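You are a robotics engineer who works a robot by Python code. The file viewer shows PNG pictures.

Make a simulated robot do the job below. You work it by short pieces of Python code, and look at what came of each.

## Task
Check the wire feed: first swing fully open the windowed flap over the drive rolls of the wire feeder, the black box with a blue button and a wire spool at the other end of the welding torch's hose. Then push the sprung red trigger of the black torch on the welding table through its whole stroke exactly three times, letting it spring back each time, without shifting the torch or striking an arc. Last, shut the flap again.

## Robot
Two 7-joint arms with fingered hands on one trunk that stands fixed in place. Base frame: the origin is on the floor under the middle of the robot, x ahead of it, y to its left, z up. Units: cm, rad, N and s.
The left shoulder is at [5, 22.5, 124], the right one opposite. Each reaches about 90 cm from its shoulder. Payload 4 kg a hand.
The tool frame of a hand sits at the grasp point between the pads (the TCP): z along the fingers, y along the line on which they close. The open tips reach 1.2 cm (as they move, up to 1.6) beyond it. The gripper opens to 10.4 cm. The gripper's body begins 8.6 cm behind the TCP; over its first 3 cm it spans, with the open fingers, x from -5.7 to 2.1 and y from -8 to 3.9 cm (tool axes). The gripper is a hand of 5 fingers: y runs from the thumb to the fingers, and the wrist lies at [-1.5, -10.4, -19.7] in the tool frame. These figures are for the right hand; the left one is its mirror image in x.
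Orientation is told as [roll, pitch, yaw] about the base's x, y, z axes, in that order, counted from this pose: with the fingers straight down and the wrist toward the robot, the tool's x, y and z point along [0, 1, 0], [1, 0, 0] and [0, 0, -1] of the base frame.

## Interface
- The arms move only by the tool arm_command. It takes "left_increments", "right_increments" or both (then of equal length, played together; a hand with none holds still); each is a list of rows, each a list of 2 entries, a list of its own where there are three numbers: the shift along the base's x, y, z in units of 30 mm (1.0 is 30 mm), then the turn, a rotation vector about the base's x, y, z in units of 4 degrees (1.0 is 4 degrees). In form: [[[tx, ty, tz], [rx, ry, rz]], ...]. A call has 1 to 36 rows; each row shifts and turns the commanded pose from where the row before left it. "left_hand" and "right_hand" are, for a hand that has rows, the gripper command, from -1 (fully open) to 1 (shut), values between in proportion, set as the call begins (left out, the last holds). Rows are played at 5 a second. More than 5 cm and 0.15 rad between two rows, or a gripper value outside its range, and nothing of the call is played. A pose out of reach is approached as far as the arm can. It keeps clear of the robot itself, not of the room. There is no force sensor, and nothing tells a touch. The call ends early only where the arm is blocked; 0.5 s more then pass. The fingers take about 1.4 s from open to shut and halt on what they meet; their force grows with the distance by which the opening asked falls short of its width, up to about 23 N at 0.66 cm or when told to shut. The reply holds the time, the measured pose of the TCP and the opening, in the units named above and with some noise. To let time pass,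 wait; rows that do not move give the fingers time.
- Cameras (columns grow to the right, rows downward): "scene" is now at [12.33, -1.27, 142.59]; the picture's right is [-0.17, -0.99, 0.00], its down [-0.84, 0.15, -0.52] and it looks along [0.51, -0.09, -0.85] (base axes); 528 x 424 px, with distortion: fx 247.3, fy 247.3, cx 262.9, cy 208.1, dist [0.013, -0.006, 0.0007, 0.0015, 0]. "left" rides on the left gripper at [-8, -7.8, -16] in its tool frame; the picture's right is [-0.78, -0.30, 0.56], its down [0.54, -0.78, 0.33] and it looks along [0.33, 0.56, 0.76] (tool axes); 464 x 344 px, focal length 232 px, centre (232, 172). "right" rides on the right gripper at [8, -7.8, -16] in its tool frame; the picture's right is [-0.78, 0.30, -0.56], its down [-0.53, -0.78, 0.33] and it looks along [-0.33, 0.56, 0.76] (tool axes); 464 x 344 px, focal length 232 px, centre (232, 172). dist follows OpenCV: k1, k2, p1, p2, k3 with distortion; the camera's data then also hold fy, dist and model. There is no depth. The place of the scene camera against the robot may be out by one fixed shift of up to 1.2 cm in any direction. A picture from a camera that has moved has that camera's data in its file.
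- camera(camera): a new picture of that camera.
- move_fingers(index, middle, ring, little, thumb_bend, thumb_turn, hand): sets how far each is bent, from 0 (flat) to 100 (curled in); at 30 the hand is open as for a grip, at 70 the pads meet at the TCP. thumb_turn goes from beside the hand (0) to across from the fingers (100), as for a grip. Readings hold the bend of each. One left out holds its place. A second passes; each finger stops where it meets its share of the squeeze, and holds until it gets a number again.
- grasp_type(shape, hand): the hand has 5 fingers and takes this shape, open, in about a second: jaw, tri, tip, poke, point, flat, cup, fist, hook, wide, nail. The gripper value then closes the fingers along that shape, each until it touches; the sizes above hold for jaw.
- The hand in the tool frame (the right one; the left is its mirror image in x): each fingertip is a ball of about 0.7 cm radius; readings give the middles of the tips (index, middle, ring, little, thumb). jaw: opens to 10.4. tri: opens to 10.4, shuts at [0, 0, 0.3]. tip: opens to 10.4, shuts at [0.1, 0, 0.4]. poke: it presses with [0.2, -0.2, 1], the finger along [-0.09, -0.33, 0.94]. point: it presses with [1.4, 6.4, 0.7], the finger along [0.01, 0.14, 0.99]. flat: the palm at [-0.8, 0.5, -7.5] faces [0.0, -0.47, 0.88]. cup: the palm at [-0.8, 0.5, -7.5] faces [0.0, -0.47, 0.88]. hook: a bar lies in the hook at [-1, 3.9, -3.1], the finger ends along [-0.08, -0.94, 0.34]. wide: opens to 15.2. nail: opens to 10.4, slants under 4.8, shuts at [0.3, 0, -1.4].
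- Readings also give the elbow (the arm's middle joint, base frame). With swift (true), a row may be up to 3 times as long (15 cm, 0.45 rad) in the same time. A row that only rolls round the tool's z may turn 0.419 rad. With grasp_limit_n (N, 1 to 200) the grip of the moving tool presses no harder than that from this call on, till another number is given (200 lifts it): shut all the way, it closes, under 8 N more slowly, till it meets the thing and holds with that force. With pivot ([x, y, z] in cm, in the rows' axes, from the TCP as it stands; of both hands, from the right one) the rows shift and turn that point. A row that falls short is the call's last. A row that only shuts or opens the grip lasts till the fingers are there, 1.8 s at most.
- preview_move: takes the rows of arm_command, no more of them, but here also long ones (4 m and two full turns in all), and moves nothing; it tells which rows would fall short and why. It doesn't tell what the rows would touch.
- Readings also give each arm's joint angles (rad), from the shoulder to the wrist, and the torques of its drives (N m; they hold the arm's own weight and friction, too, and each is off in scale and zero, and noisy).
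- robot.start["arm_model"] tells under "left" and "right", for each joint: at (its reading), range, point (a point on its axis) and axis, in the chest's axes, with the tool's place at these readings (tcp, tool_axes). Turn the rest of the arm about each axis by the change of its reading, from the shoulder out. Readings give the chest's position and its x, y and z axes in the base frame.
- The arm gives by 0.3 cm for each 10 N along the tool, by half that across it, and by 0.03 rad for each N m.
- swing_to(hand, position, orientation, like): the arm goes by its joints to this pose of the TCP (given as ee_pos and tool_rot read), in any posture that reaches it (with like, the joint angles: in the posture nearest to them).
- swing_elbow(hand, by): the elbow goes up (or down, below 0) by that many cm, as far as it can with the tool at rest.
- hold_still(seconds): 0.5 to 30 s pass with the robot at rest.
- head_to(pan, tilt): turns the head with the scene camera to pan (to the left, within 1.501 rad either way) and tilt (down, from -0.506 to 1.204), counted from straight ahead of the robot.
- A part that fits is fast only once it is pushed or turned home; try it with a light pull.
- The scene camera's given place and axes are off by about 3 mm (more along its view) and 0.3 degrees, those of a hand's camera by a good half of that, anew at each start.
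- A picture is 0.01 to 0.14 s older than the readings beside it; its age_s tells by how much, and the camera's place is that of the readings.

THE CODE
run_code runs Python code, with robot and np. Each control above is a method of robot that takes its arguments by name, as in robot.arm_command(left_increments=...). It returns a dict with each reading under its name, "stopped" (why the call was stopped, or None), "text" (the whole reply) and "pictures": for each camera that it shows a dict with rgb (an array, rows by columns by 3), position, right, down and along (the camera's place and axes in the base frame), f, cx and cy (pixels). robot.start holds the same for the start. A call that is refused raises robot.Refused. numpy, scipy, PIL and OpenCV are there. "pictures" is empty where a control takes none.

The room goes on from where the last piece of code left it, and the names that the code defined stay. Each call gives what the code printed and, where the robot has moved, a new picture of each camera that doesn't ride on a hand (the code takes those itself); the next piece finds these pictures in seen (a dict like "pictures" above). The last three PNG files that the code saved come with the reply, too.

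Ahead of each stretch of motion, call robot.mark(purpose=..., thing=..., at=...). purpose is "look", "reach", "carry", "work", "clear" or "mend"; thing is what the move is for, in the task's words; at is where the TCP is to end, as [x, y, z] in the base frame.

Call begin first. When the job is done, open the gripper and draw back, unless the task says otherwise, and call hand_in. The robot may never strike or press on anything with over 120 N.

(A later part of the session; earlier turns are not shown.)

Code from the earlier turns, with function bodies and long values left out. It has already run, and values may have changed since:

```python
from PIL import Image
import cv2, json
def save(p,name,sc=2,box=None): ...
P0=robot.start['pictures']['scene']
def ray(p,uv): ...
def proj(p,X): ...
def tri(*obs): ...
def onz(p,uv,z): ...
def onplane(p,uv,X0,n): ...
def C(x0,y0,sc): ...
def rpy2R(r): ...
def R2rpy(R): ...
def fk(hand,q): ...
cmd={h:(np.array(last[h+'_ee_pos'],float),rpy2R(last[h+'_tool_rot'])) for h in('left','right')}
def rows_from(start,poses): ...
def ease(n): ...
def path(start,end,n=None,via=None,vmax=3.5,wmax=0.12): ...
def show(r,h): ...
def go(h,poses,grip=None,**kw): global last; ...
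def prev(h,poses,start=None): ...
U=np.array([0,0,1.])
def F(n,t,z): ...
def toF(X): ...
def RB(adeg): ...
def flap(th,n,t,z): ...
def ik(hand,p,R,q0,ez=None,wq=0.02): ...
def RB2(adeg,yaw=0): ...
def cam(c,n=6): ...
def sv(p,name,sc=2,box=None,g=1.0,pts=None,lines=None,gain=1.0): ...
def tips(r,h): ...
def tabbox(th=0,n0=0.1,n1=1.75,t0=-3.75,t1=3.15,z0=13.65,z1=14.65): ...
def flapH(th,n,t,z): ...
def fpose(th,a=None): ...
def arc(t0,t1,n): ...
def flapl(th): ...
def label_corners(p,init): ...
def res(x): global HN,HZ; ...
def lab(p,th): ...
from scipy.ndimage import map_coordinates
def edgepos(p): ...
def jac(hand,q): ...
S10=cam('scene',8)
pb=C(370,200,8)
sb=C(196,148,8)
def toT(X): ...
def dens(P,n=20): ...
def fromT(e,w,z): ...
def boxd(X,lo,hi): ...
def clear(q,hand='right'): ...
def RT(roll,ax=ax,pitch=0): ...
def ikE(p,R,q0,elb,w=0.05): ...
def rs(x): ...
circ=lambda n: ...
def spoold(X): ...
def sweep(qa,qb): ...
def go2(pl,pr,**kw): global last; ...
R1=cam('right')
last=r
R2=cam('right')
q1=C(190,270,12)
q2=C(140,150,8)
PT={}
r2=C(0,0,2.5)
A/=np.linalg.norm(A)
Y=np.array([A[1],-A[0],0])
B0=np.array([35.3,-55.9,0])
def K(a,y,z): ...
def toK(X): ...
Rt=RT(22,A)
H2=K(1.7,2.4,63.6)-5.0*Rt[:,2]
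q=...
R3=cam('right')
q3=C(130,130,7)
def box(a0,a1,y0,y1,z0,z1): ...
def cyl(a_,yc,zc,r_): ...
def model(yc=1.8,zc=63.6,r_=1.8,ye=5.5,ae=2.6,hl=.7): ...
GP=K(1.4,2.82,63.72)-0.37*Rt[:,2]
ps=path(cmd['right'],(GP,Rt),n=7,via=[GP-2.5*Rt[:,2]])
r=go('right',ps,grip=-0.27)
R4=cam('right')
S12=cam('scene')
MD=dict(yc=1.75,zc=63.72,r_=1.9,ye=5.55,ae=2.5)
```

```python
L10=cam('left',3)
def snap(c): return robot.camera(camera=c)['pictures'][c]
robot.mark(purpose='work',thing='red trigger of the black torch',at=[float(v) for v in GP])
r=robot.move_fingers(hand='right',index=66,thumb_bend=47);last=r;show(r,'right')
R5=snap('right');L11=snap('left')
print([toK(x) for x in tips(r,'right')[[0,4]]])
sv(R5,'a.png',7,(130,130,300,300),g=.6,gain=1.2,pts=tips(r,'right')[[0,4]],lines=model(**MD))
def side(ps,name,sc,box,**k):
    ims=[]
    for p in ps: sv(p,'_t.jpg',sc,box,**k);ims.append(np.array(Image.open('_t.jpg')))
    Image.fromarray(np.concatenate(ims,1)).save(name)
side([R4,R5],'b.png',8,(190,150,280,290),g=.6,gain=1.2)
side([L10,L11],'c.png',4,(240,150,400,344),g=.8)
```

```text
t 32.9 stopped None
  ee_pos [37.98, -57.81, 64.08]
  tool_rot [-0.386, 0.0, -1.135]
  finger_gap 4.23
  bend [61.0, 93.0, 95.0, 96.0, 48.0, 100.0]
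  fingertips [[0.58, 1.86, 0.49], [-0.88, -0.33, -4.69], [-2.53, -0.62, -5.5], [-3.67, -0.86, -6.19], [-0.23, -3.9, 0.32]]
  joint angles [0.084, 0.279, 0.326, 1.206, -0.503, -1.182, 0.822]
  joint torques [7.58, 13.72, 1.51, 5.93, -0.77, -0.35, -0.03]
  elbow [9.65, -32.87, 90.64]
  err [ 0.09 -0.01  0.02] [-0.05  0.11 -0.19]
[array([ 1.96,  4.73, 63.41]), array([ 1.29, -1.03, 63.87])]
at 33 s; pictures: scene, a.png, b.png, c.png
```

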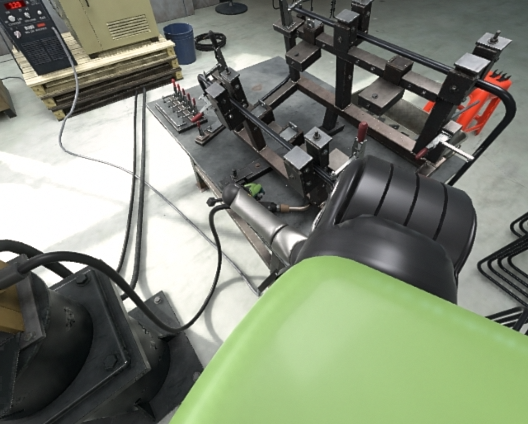

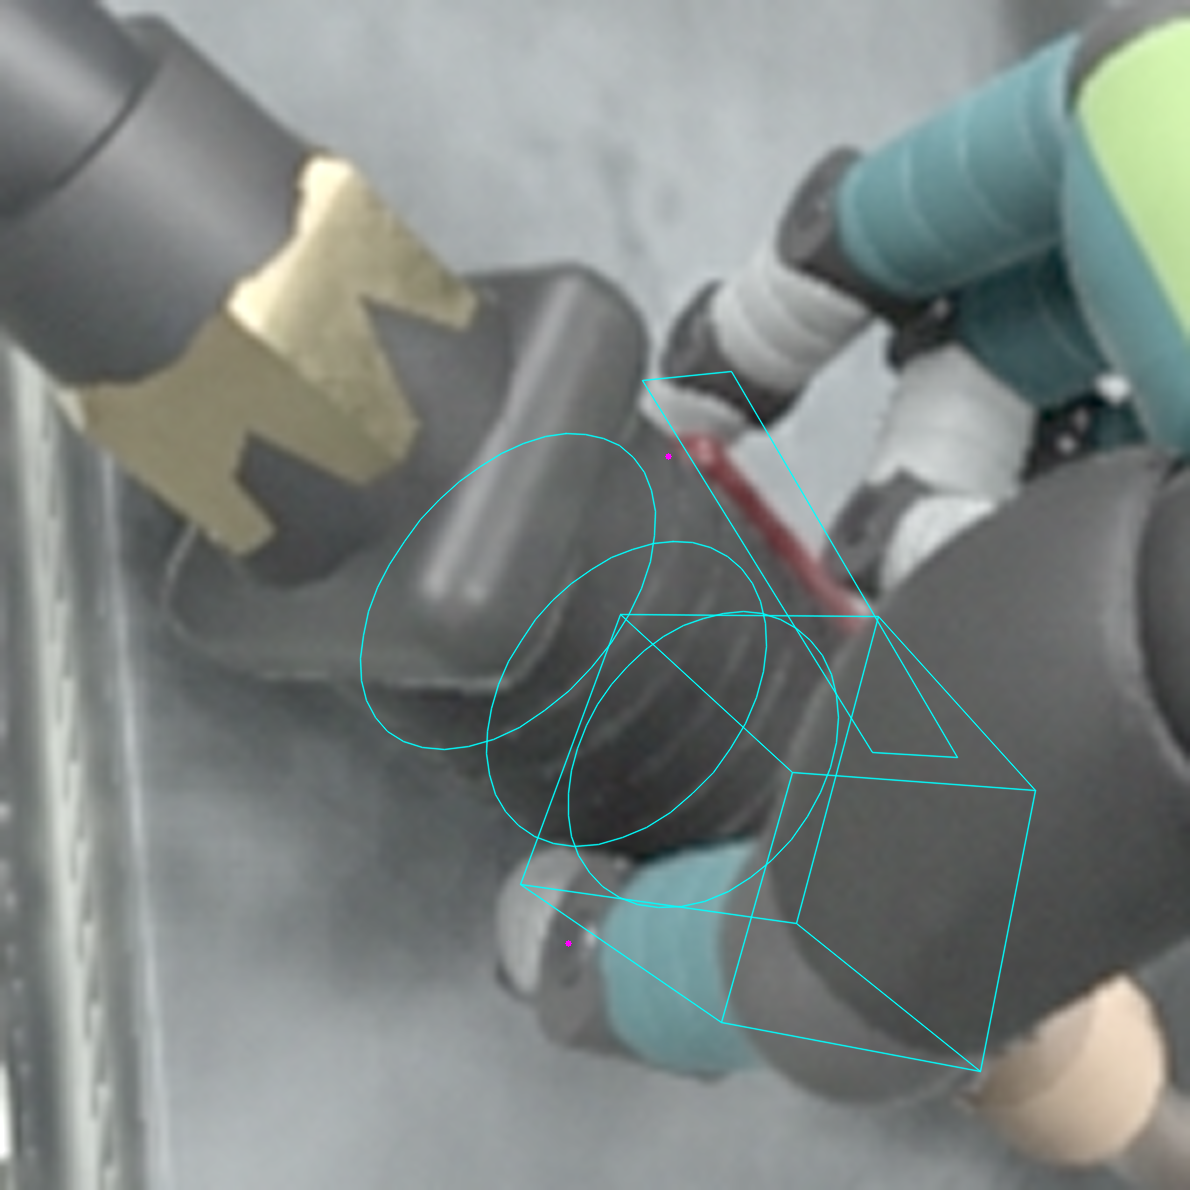

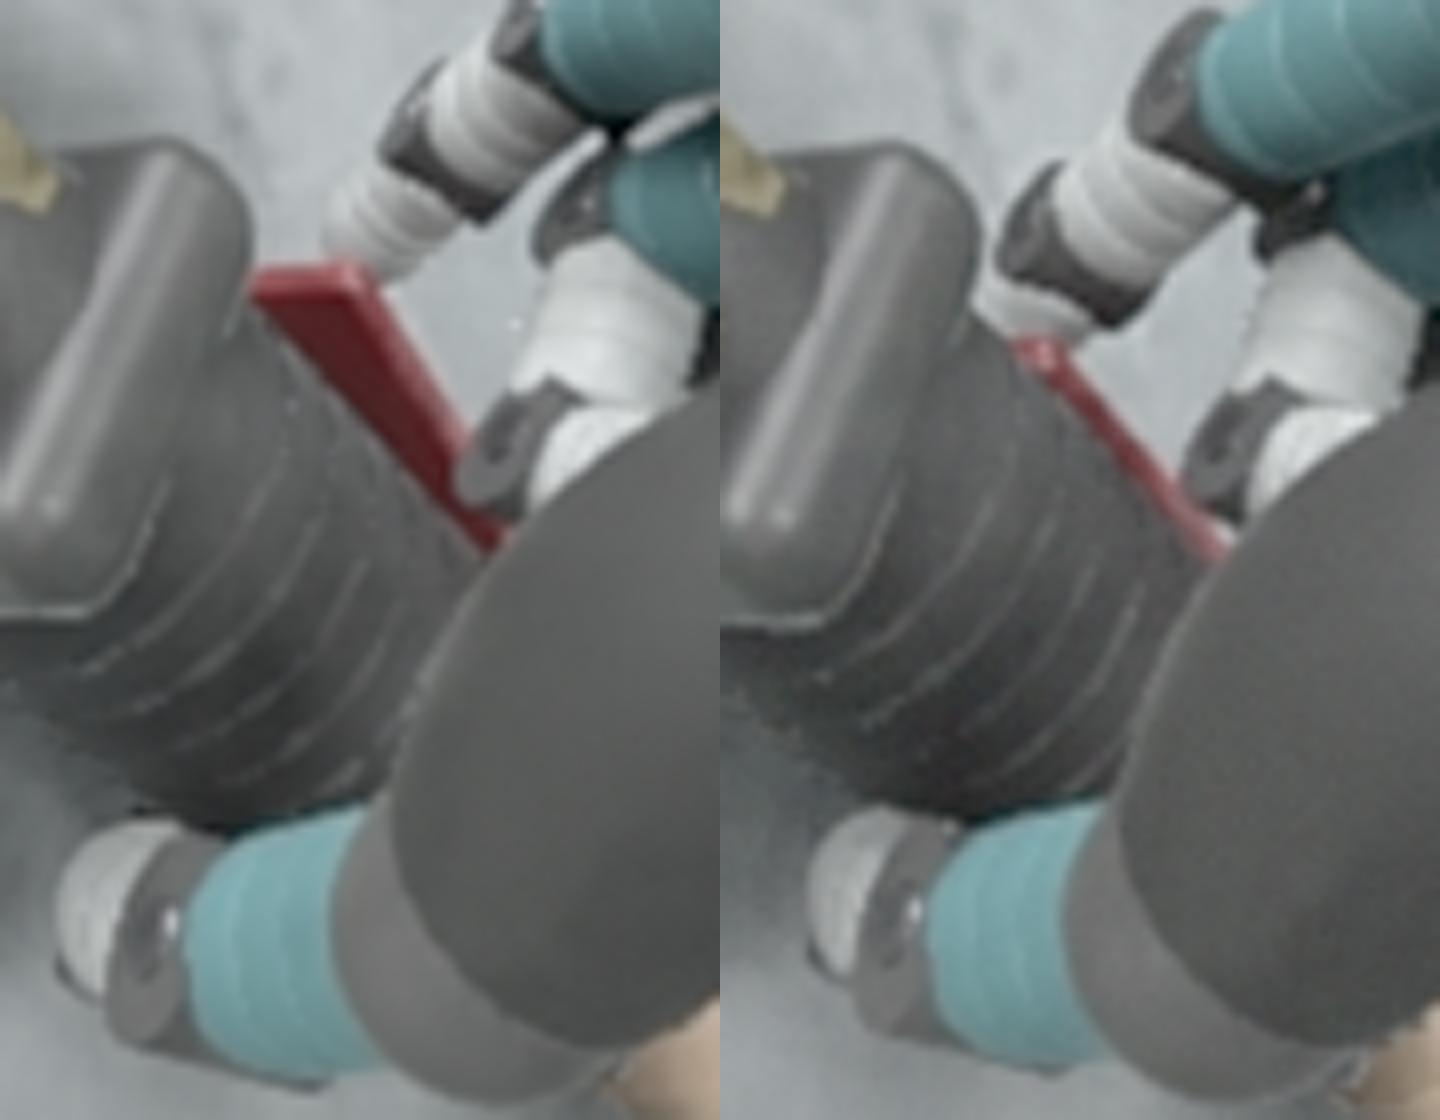

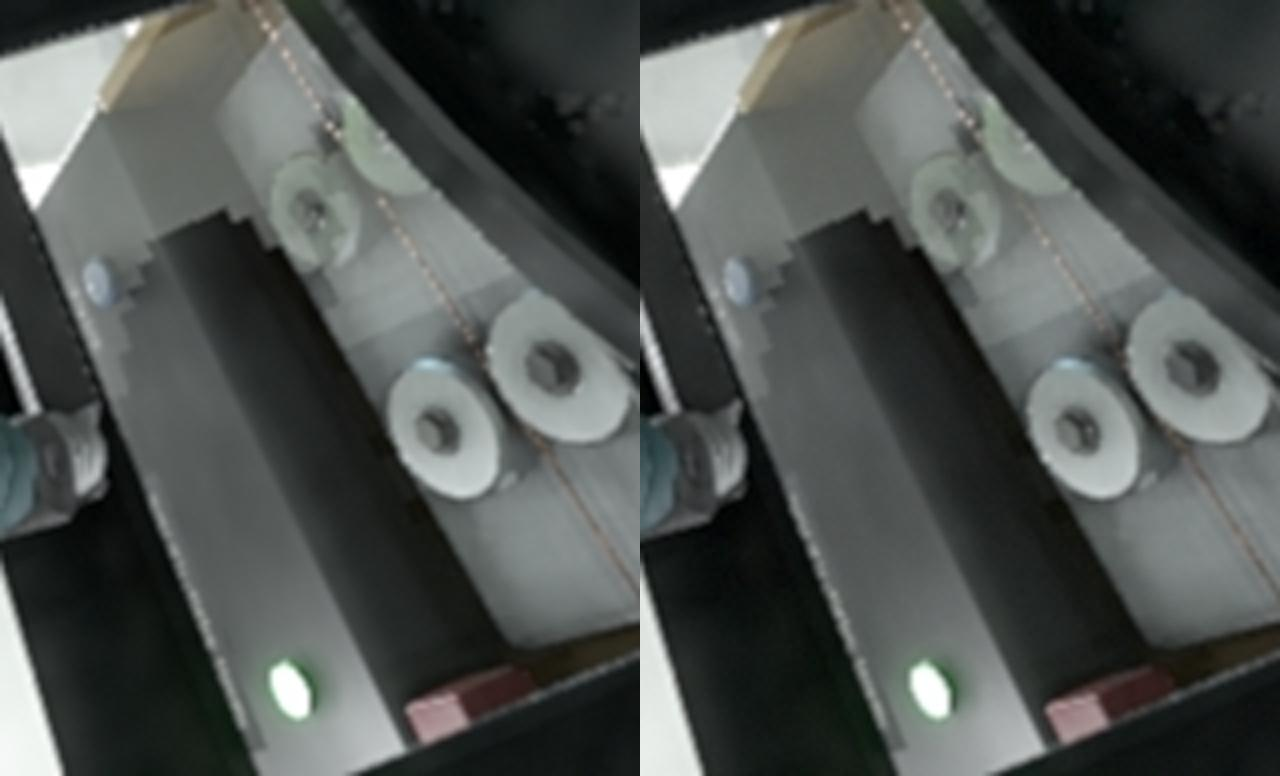

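```python
R6=cam('right',3);L12=snap('left')
def red(p):
    a=np.asarray(p['rgb']).astype(np.float32);return a[...,0]-(a[...,1]+a[...,2])/2
def lever_line(p,rows):
    from scipy.ndimage import map_coordinates
    rd=red(p);P=[]
    for v in rows:
        us=np.linspace(215,262,471);val=map_coordinates(rd,[np.full_like(us,v-.5),us-.5],order=1);k=np.where(val>0.5*val.max())[0][-1]
        P.append(toK(onz(p,(us[k],v),64.4)))
    P=np.array(P);c_=np.polyfit(P[:,0],P[:,1],1);return P[:,:2].ravel(),np.degrees(np.arctan(c_[0])).round(1),np.polyval(c_,[2.5,1.4,-5])
print(lever_line(R4,range(186,206,3)));print(lever_line(R5,range(195,209,2)));print(lever_line(R6,range(195,209,2)))
print(toK(onz(R4,q3(735,372),64.4)),toK(onz(R5,q3(713,437),64.4)))
side([R4,R5,R6],'b.png',8,(205,160,265,230),g=.6,gain=1.2)
side([L10,L11,L12],'c.png',7,(325,215,400,285),g=.8)
```

```text
(array([ 1.84,  5.64,  1.46,  5.57,  1.11,  5.5 ,  0.7 ,  5.45,  0.31,  5.39, -0.09,  5.32, -0.52,  5.26]), np.float64(8.9), array([5.73, 5.56, 4.55]))
(array([2.05, 4.63, 1.77, 4.61, 1.5 , 4.59, 1.18, 4.59, 0.87, 4.58, 0.56, 4.57, 0.19, 4.6 ]), np.float64(1.1), array([4.62, 4.6 , 4.48]))
(array([2.04, 4.64, 1.77, 4.61, 1.5 , 4.59, 1.18, 4.59, 0.88, 4.57, 0.56, 4.57, 0.19, 4.6 ]), np.float64(1.3), array([4.63, 4.6 , 4.46]))
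[ 2.23  5.66 64.4 ] [ 2.4   4.65 64.4 ]
at 33 s; pictures: b.png, c.png
```

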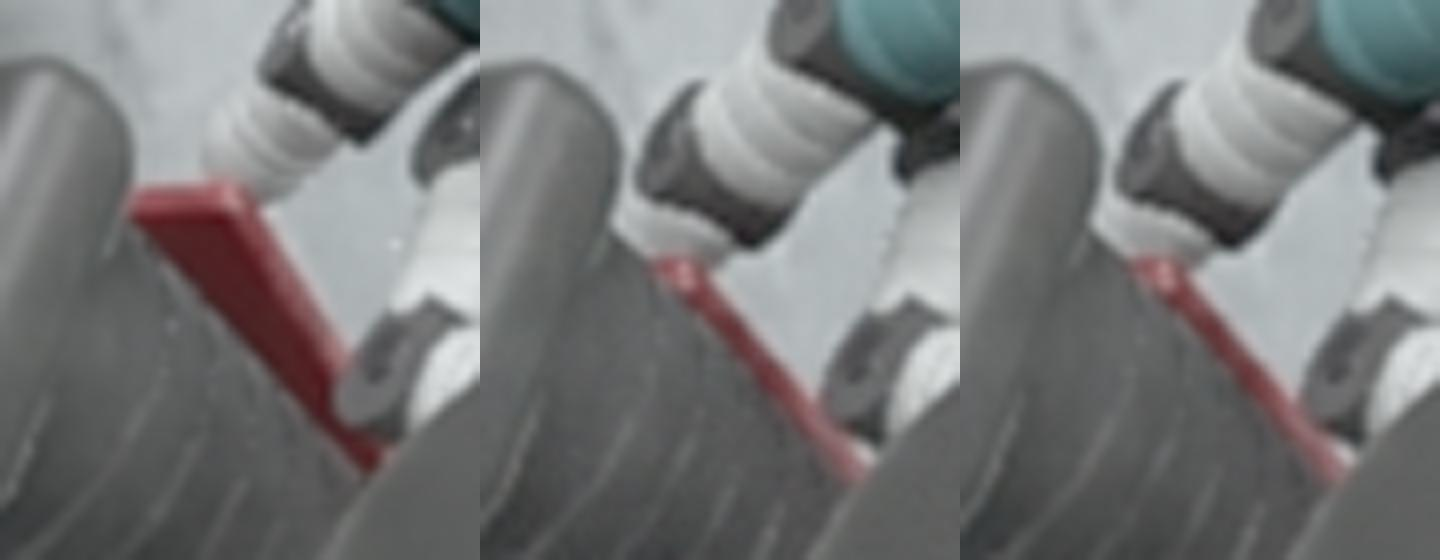

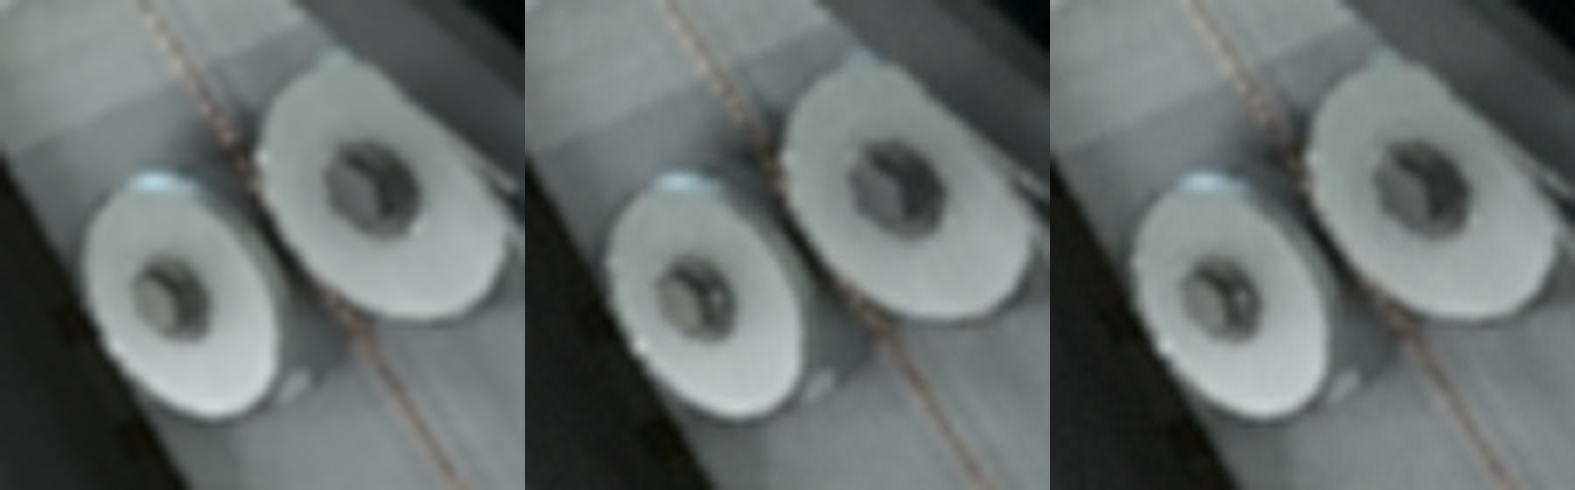

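```python
r=robot.move_fingers(hand='right',index=78,thumb_bend=50);last=r;show(r,'right')
R7=cam('right',3)
print([toK(x) for x in tips(r,'right')[[0,4]]])
def shift(pa,pb_,box):
    A_=np.asarray(pa['rgb']).astype(np.float32).mean(2)[box[1]:box[3],box[0]:box[2]];B_=np.asarray(pb_['rgb']).astype(np.float32).mean(2)[box[1]:box[3],box[0]:box[2]]
    w=np.eye(2,3,dtype=np.float32);cc,w=cv2.findTransformECC(A_,B_,w,cv2.MOTION_TRANSLATION,(3,100,1e-6),None,1);return w[:,2],round(cc,3)
COL=(165,160,218,225);TABL=(110,10,260,110)
def ledge(p,rows=range(197,208,2)):
    rd=red(p);o=[]
    for v in rows:
        us=np.linspace(215,262,471);val=map_coordinates(rd,[np.full_like(us,v-.5),us-.5],order=1);o.append(us[np.where(val>0.5*val.max())[0][-1]])
    return np.array(o)
for nm,p in[('R4',R4),('R6',R6),('R7',R7)]:print(nm,'collar',shift(R4,p,COL),'table',shift(R4,p,TABL),'lever',ledge(p))
print(lever_line(R7,range(195,209,2)))
side([R6,R7],'b.png',8,(190,150,280,290),g=.6,gain=1.2)
```

```text
t 33.9 stopped None
  ee_pos [37.9, -57.75, 64.1]
  tool_rot [-0.386, 0.002, -1.136]
  finger_gap 4.09
  bend [58.0, 93.0, 95.0, 96.0, 52.0, 100.0]
  fingertips [[0.66, 2.16, 0.56], [-0.88, -0.33, -4.69], [-2.53, -0.62, -5.5], [-3.67, -0.86, -6.19], [-0.12, -3.51, 0.26]]
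  joint angles [0.082, 0.279, 0.326, 1.211, -0.501, -1.185, 0.819]
  joint torques [7.79, 14.26, 1.71, 6.76, -1.02, 0.34, 0.14]
  elbow [9.31, -32.87, 90.91]
  err [0.01 0.05 0.04] [ 0.05  0.15 -0.24]
[array([ 1.96,  4.94, 63.33]), array([ 1.37, -0.73, 63.91])]
R4 collar (array([0., 0.], dtype=float32), 1.0) table (array([-0., -0.], dtype=float32), 1.0) lever [244.2 245.3 246.7 248.2 248.8 248.2]
R6 collar (array([0.75, 1.07], dtype=float32), 0.971) table (array([ 0.59, -1.17], dtype=float32), 0.986) lever [235.5 237.  238.9 240.5 242.3 244.4]
R7 collar (array([ 2.14, -3.61], dtype=float32), 0.96) table (array([ 0.68, -2.  ], dtype=float32), 0.986) lever [237.7 239.4 241.1 243.  244.4 246.7]
(array([ 1.83,  4.61,  1.48,  4.64,  1.17,  4.63,  0.86,  4.63,  0.52,  4.64,  0.24,  4.6 , -0.18,  4.65]), np.float64(-0.2), array([4.62, 4.63, 4.65]))
at 34 s; pictures: scene, b.png
```

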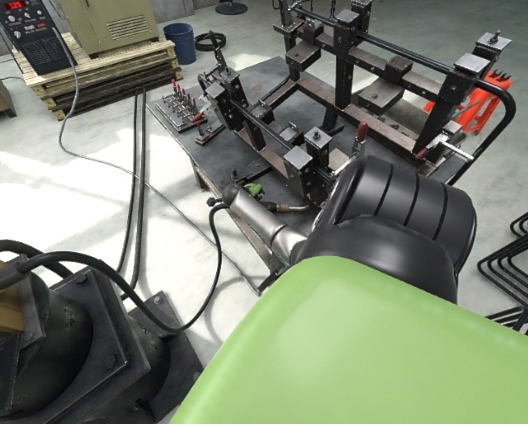

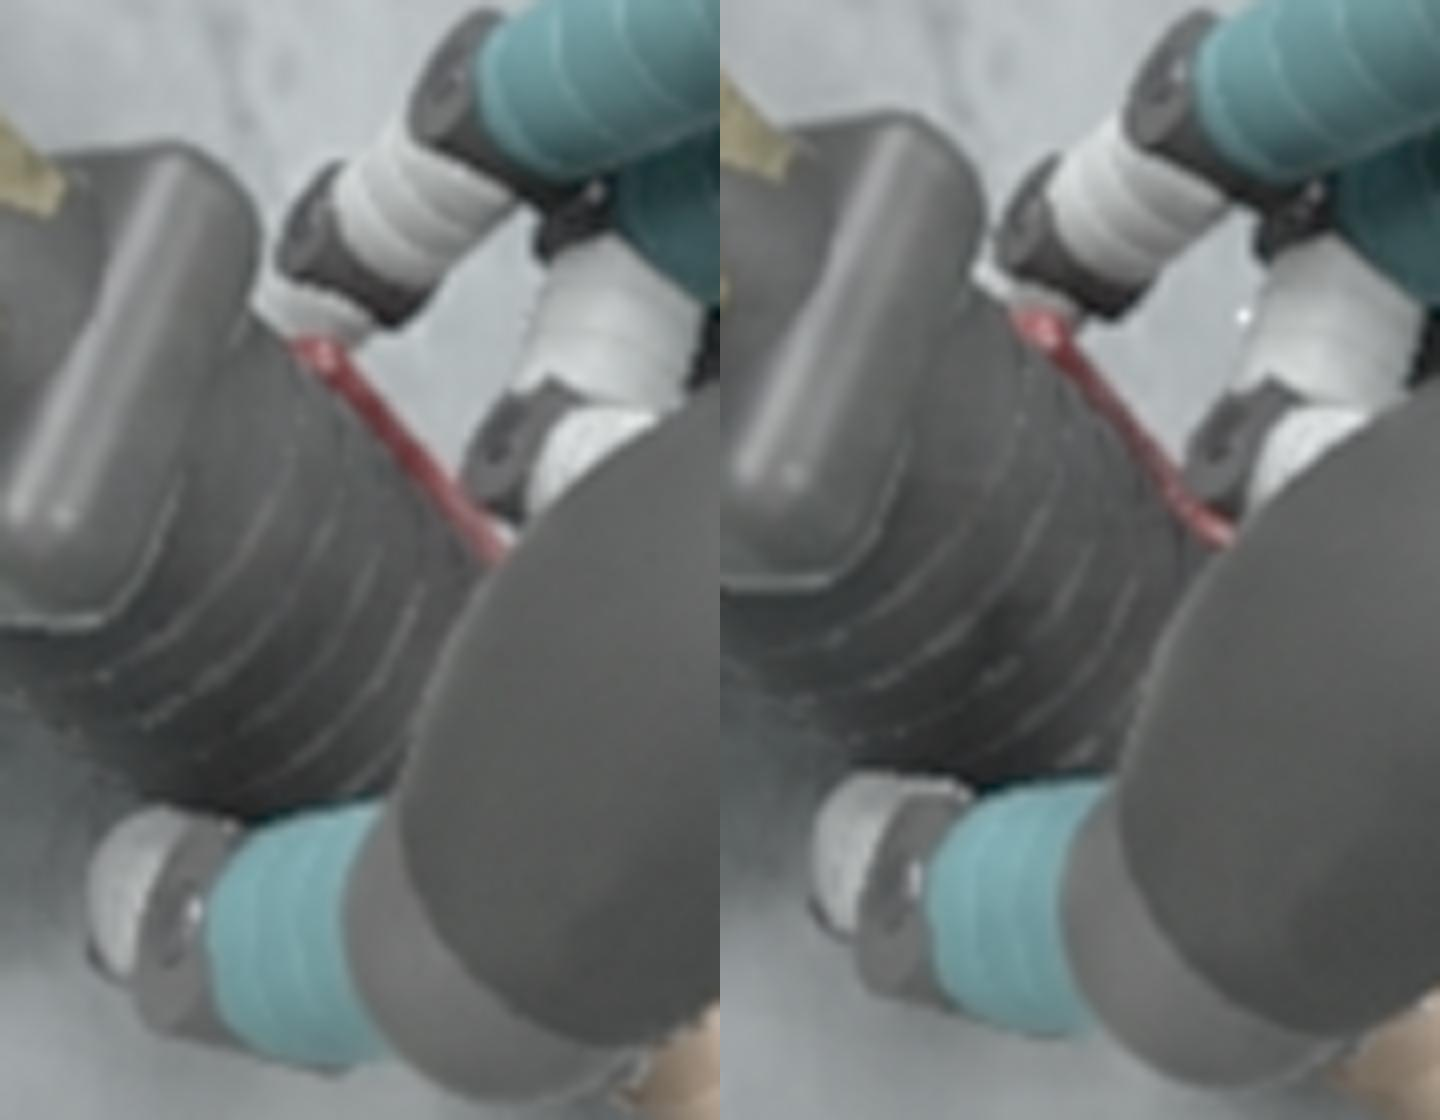

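```python
feat={'collar':((165,160,218,225),K(5.0,1.5,65.3)),'brass':((140,148,198,210),K(7,1.2,65)),'ribs':((205,205,240,248),K(1.7,.7,65.2)),'sleeve':((268,272,298,300),K(-9,1.2,64.6)),'levend':((224,186,238,200),K(2.3,4.4,64.3))}
def dpx(p,X,d): return (proj(p,X+d)-proj(p,X))[0]
def torchmove(pa,pb_):
    rows=[];rhs=[]
    for k in('collar','brass','ribs','sleeve'):
        bx,X=feat[k];s_,cc=shift(pa,pb_,bx);kk=toK(X)
        Jm=np.stack([dpx(pa,X,A*.1)*10,dpx(pa,X,Y*.1)*10,dpx(pa,X,U*.1)*10,dpx(pa,X,.001*(Y*kk[0]-A*(kk[1]-1.75)))*1000],1)
        rows.append(Jm);rhs.append(s_)
    Jm=np.concatenate(rows+[np.array([[0,0,8,0.]])]);b_=np.concatenate(rhs+[[0]]);x=np.linalg.lstsq(Jm,b_,rcond=None)[0];return x,(Jm@x-b_)
def leverrel(pa,pb_):
    x,e=torchmove(pa,pb_);X=K(1.1,4.6,64.4);d=A*x[0]+Y*(x[1]+1.1*x[3])+U*x[2]-A*2.85*x[3]
    sl=1.15   # rows per column along the lever edge
    pe=dpx(pa,X,d);pu=pe[0]-pe[1]/sl;ey=dpx(pa,X,Y*.1)*10;per=ey[0]-ey[1]/sl
    return x*[1,1,1,57.3],np.abs(e).max(),((ledge(pb_)-ledge(pa)).mean()-pu)/per
print('R6->R7',leverrel(R6,R7));print('R4->R6',leverrel(R4,R6))
S13=cam('scene',4)
for bx in[(274,198,296,218),(292,200,310,216)]:print(shift(S10,S12,bx),shift(S10,S13,bx))
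```

```text
R6->R7 (array([ 0.05,  0.26, -0.01,  0.74]), np.float64(0.2034537467518498), np.float64(-0.06869945073192493))
R4->R6 (array([-0.05, -0.03,  0.06, -0.28]), np.float64(0.5670231632887206), np.float64(-0.6282749407427277))
(array([-0.12, -0.05], dtype=float32), 0.986) (array([-0.12, -0.16], dtype=float32), 0.976)
(array([-0.13, -0.03], dtype=float32), 0.911) (array([ 0.16, -0.12], dtype=float32), 0.909)
at 34 s; pictures: none, as the robot has not moved
```

```python
r=robot.move_fingers(hand='right',index=44,thumb_bend=47);last=r;show(r,'right')
R8=cam('right',3)
print([toK(x) for x in tips(r,'right')[[0,4]]])
print(torchmove(R4,R8),shift(R4,R8,TABL));print(lever_line(R8,range(186,203,3)))
side([R4,R8],'b.png',8,(190,150,280,290),g=.6,gain=1.2)
```

```text
t 35.1 stopped None
  ee_pos [37.97, -57.94, 64.12]
  tool_rot [-0.384, 0.001, -1.133]
  finger_gap 6.57
  bend [44.0, 93.0, 95.0, 96.0, 46.0, 100.0]
  fingertips [[0.61, 4.08, 0.39], [-0.88, -0.33, -4.69], [-2.53, -0.62, -5.5], [-3.67, -0.86, -6.19], [-0.24, -3.9, 0.26]]
  joint angles [0.082, 0.279, 0.326, 1.211, -0.501, -1.183, 0.819]
  joint torques [8.16, 12.46, 1.53, 6.35, -0.66, 0.22, 0.26]
  elbow [9.84, -32.92, 90.67]
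  err [ 0.08 -0.14  0.06] [ 0.05  0.03 -0.07]
[array([ 1.96,  7.06, 63.53]), array([ 1.23, -0.92, 63.97])]
(array([ 0.05, -0.03,  0.06,  0.01]), array([ 0.07,  0.18,  0.22, -0.06, -0.13,  0.04, -0.64, -0.18,  0.51])) (array([ 0.11, -1.44], dtype=float32), 0.99)
(array([ 1.99,  5.55,  1.61,  5.5 ,  1.23,  5.44,  0.86,  5.37,  0.45,  5.31, -0.01,  5.29]), np.float64(7.8), array([5.61, 5.46, 4.58]))
at 35 s; pictures: scene, b.png
```

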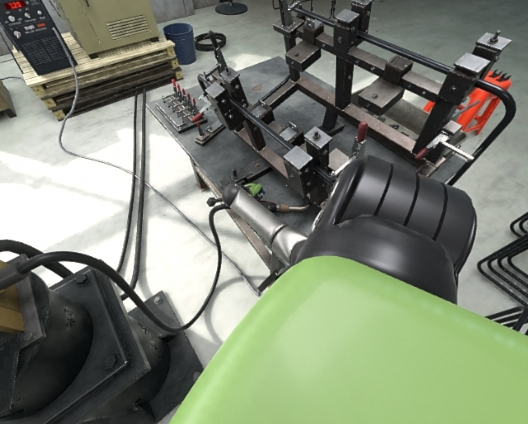

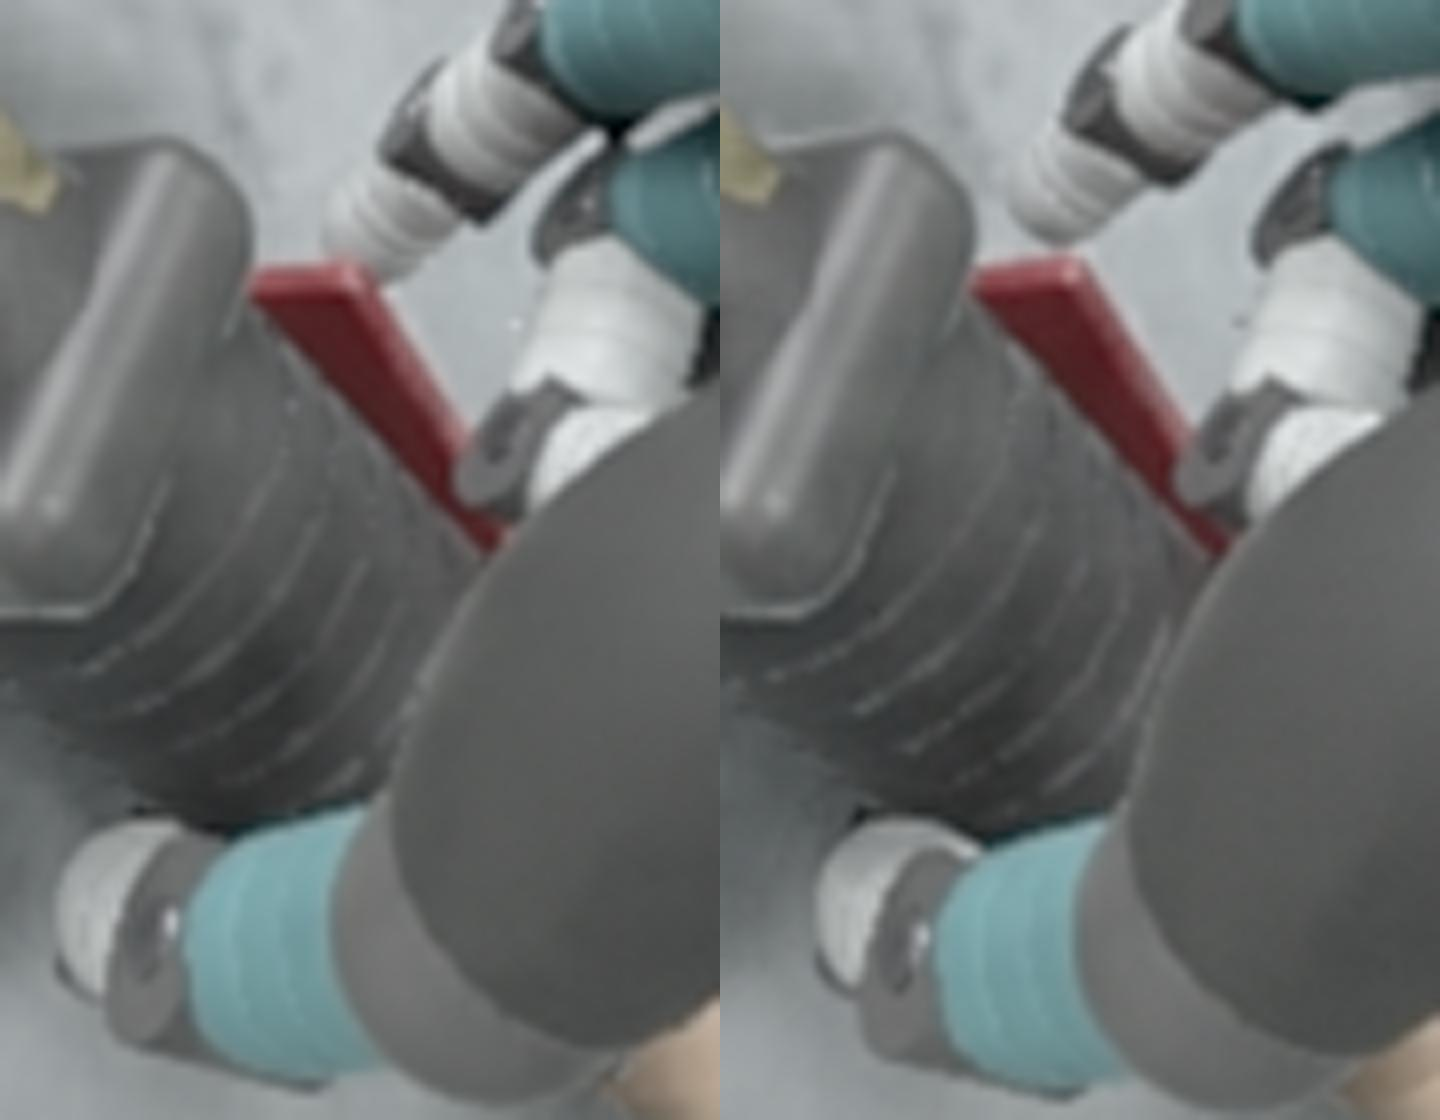

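```python
r=robot.move_fingers(hand='right',index=78,thumb_bend=49);last=r;show(r,'right')
R9=cam('right',3)
print([toK(x) for x in tips(r,'right')[[0,4]]])
print('vs full stop',leverrel(R7,R9),'vs first',leverrel(R6,R9));print(torchmove(R4,R9)[0]);print(lever_line(R9,range(195,209,2)))
side([R7,R9],'b.png',8,(190,150,280,290),g=.6,gain=1.2)
```

```text
t 36.4 stopped None
  ee_pos [37.84, -57.83, 64.11]
  tool_rot [-0.384, 0.001, -1.133]
  finger_gap 4.17
  bend [61.0, 93.0, 95.0, 96.0, 52.0, 100.0]
  fingertips [[0.76, 1.86, 0.27], [-0.88, -0.33, -4.69], [-2.53, -0.62, -5.5], [-3.67, -0.86, -6.19], [-0.38, -3.73, 0.23]]
  joint angles [0.082, 0.279, 0.326, 1.21, -0.501, -1.182, 0.82]
  joint torques [8.69, 13.69, 1.3, 6.49, -0.93, 0.15, 0.14]
  elbow [9.84, -32.92, 90.67]
  err [-0.05 -0.03  0.05] [ 0.05  0.03 -0.07]
[array([ 2.08,  4.69, 63.57]), array([ 1.04, -0.9 , 64.04])]
vs full stop (array([ 0.03, -0.19,  0.03, -0.13]), np.float64(0.3590072782108361), np.float64(0.07924472930787574)) vs first (array([0.07, 0.08, 0.02, 0.56]), np.float64(0.2561935503276658), np.float64(0.004293329050286487))
[0.02 0.04 0.09 0.  ]
(array([2.  , 4.57, 1.68, 4.57, 1.4 , 4.55, 1.1 , 4.54, 0.76, 4.55, 0.53, 4.49, 0.27, 4.45]), np.float64(3.6), array([4.62, 4.55, 4.15]))
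at 36 s; pictures: scene, b.png
```

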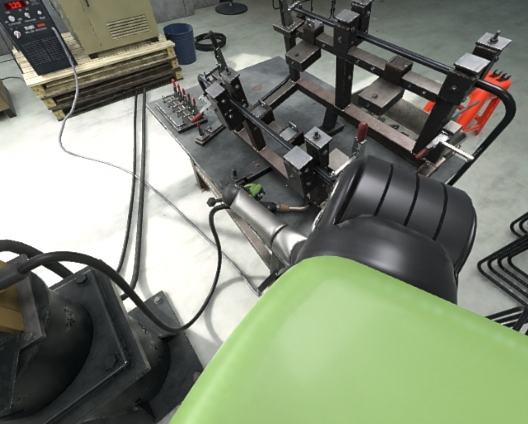

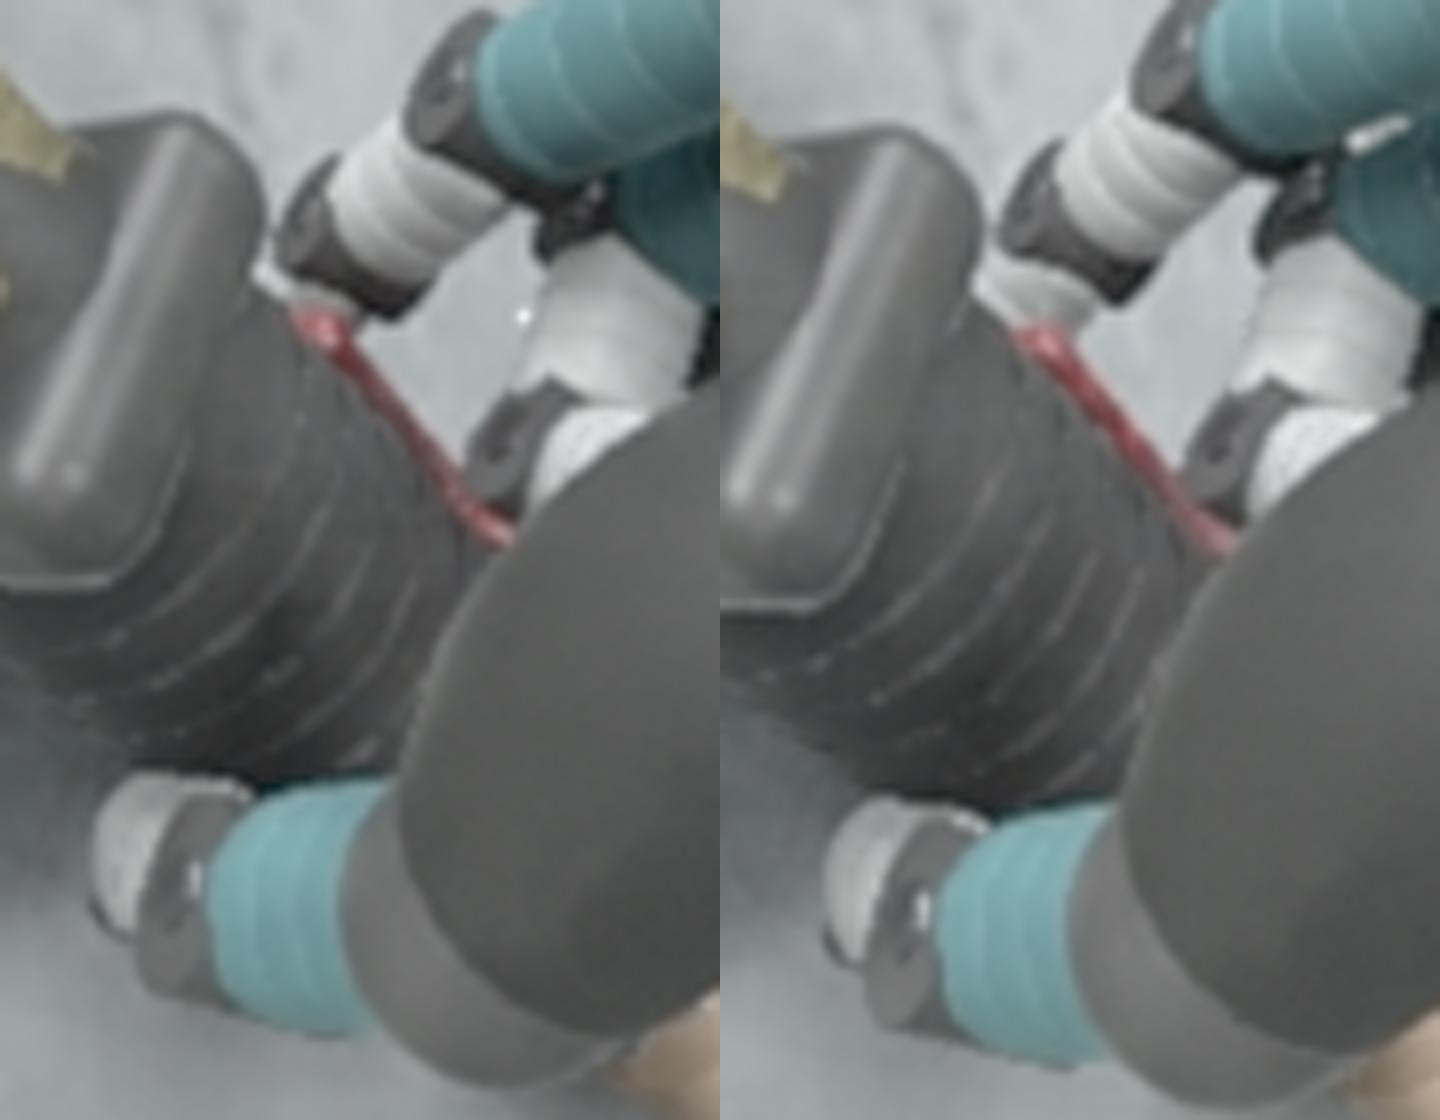

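```python
r=robot.move_fingers(hand='right',index=78,thumb_bend=51);last=r;show(r,'right')
R10=cam('right',3)
print([toK(x) for x in tips(r,'right')[[0,4]]])
print('vs full stop',leverrel(R7,R10),'vs before',leverrel(R9,R10));print(torchmove(R4,R10)[0])
side([R7,R10],'b.png',8,(190,150,280,290),g=.6,gain=1.2)
if leverrel(R7,R10)[2]<0.09:
    r=robot.move_fingers(hand='right',index=44,thumb_bend=47);last=r;show(r,'right')
    R11=cam('right',3);print(torchmove(R4,R11)[0],ledge(R11,range(186,200,3)),ledge(R4,range(186,200,3)))
    side([R4,R11],'c.png',8,(190,150,280,290),g=.6,gain=1.2)
else: print('still held')
```

```text
t 37.3 stopped None
  ee_pos [37.83, -57.94, 64.07]
  tool_rot [-0.383, -0.002, -1.134]
  finger_gap 4.33
  bend [61.0, 93.0, 95.0, 96.0, 49.0, 100.0]
  fingertips [[0.61, 1.83, 0.52], [-0.88, -0.33, -4.69], [-2.53, -0.62, -5.5], [-3.67, -0.86, -6.19], [-0.25, -3.86, 0.33]]
  joint angles [0.084, 0.281, 0.326, 1.211, -0.501, -1.182, 0.819]
  joint torques [6.32, 11.1, 1.7, 5.91, -0.39, -0.26, 0.07]
  elbow [9.58, -32.85, 90.88]
  err [-0.06 -0.14  0.01] [-0.08 -0.1  -0.13]
[array([ 1.79,  4.75, 63.36]), array([ 1.08, -0.94, 63.85])]
vs full stop (array([ 0.04, -0.42,  0.01, -0.36]), np.float64(0.3647208605712091), np.float64(0.04561569216377451)) vs before (array([ 0.01, -0.23, -0.02, -0.22]), np.float64(0.2826311624736111), np.float64(-0.02656478267899436))
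[ 0.03 -0.18  0.06  0.  ]
t 38.6 stopped None
  ee_pos [37.94, -57.82, 64.03]
  tool_rot [-0.386, 0.0, -1.13]
  finger_gap 6.59
  bend [44.0, 93.0, 95.0, 96.0, 46.0, 100.0]
  fingertips [[0.64, 4.14, 0.41], [-0.88, -0.33, -4.69], [-2.53, -0.62, -5.5], [-3.67, -0.86, -6.19], [-0.29, -3.92, 0.29]]
  joint angles [0.082, 0.279, 0.328, 1.211, -0.501, -1.183, 0.819]
  joint torques [7.83, 12.8, 1.18, 6.39, -0.61, 0.22, 0.24]
  elbow [9.6, -33.01, 90.82]
  err [ 0.05 -0.02 -0.03] [-0.05  0.11  0.1 ]
[ 0.05 -0.04  0.06  0.  ] [237.8 239.3 241.4 243.1 245.2] [237.2 239.1 240.8 242.9 244.8]
at 39 s; pictures: scene, b.png, c.png
```

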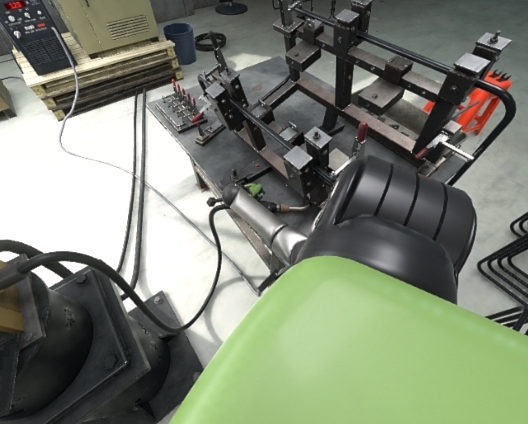

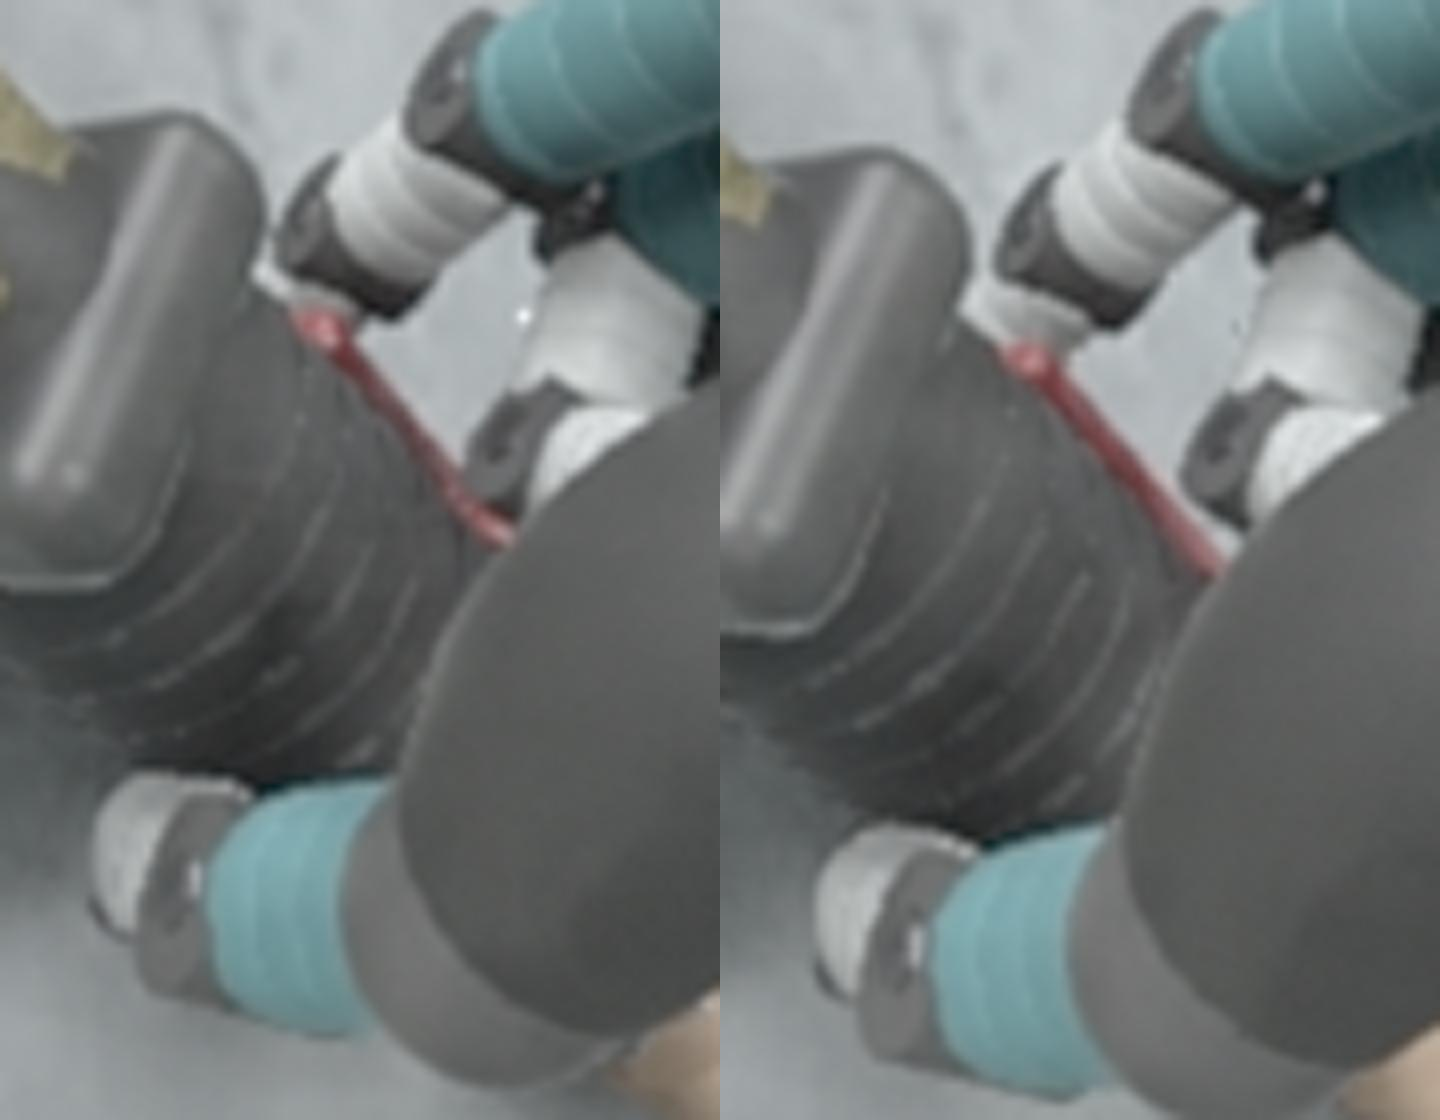

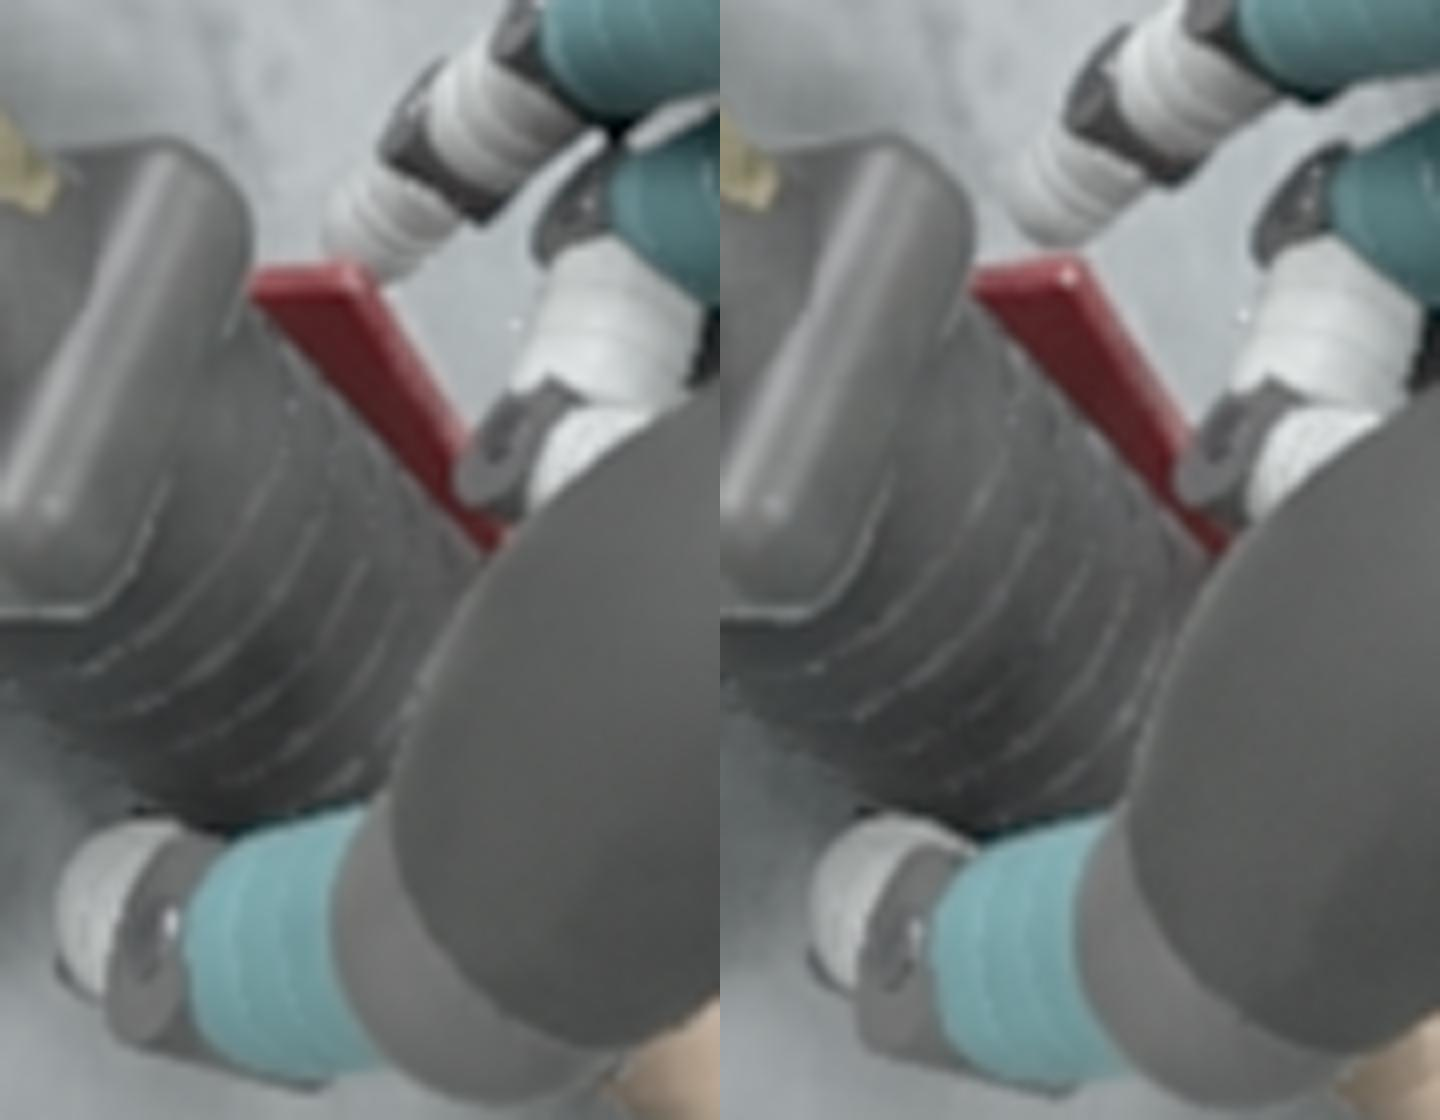

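```python
r=robot.move_fingers(hand='right',index=78,thumb_bend=50);last=r;show(r,'right')
R12=cam('right',3)
print([toK(x) for x in tips(r,'right')[[0,4]]])
for nm,p in[('R6',R6),('R7',R7),('R9',R9),('R10',R10)]:print(nm,leverrel(p,R12))
print(torchmove(R4,R12)[0])
side([R7,R12],'b.png',8,(190,150,280,290),g=.6,gain=1.2)
```

```text
t 40.4 stopped None
  ee_pos [37.97, -57.87, 64.0]
  tool_rot [-0.388, 0.002, -1.132]
  finger_gap 4.29
  bend [63.0, 93.0, 95.0, 96.0, 50.0, 100.0]
  fingertips [[0.71, 1.76, 0.23], [-0.88, -0.33, -4.69], [-2.53, -0.62, -5.5], [-3.67, -0.86, -6.19], [-0.29, -3.92, 0.29]]
  joint angles [0.084, 0.281, 0.326, 1.208, -0.501, -1.183, 0.819]
  joint torques [10.31, 13.6, 0.79, 7.44, -0.72, 0.18, 0.15]
  elbow [9.69, -32.61, 90.72]
  err [ 0.08 -0.07 -0.06] [ 0.01  0.26 -0.01]
[array([ 2.15,  4.68, 63.51]), array([ 1.2 , -1.  , 63.85])]
R6 (array([ 0.08, -0.07,  0.02,  0.18]), np.float64(0.212984894201807), np.float64(0.02799466905085902))
R7 (array([ 0.03, -0.33,  0.03, -0.55]), np.float64(0.29970458516698684), np.float64(0.09270643074753282))
R9 (array([ 0.01, -0.14,  0.  , -0.41]), np.float64(0.16303658206635152), np.float64(0.020152110556687832))
R10 (array([-0.  ,  0.08,  0.02, -0.15]), np.float64(0.49723563459096565), np.float64(0.055430914406869))
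[ 0.03 -0.09  0.09 -0.  ]
at 40 s; pictures: scene, b.png
```

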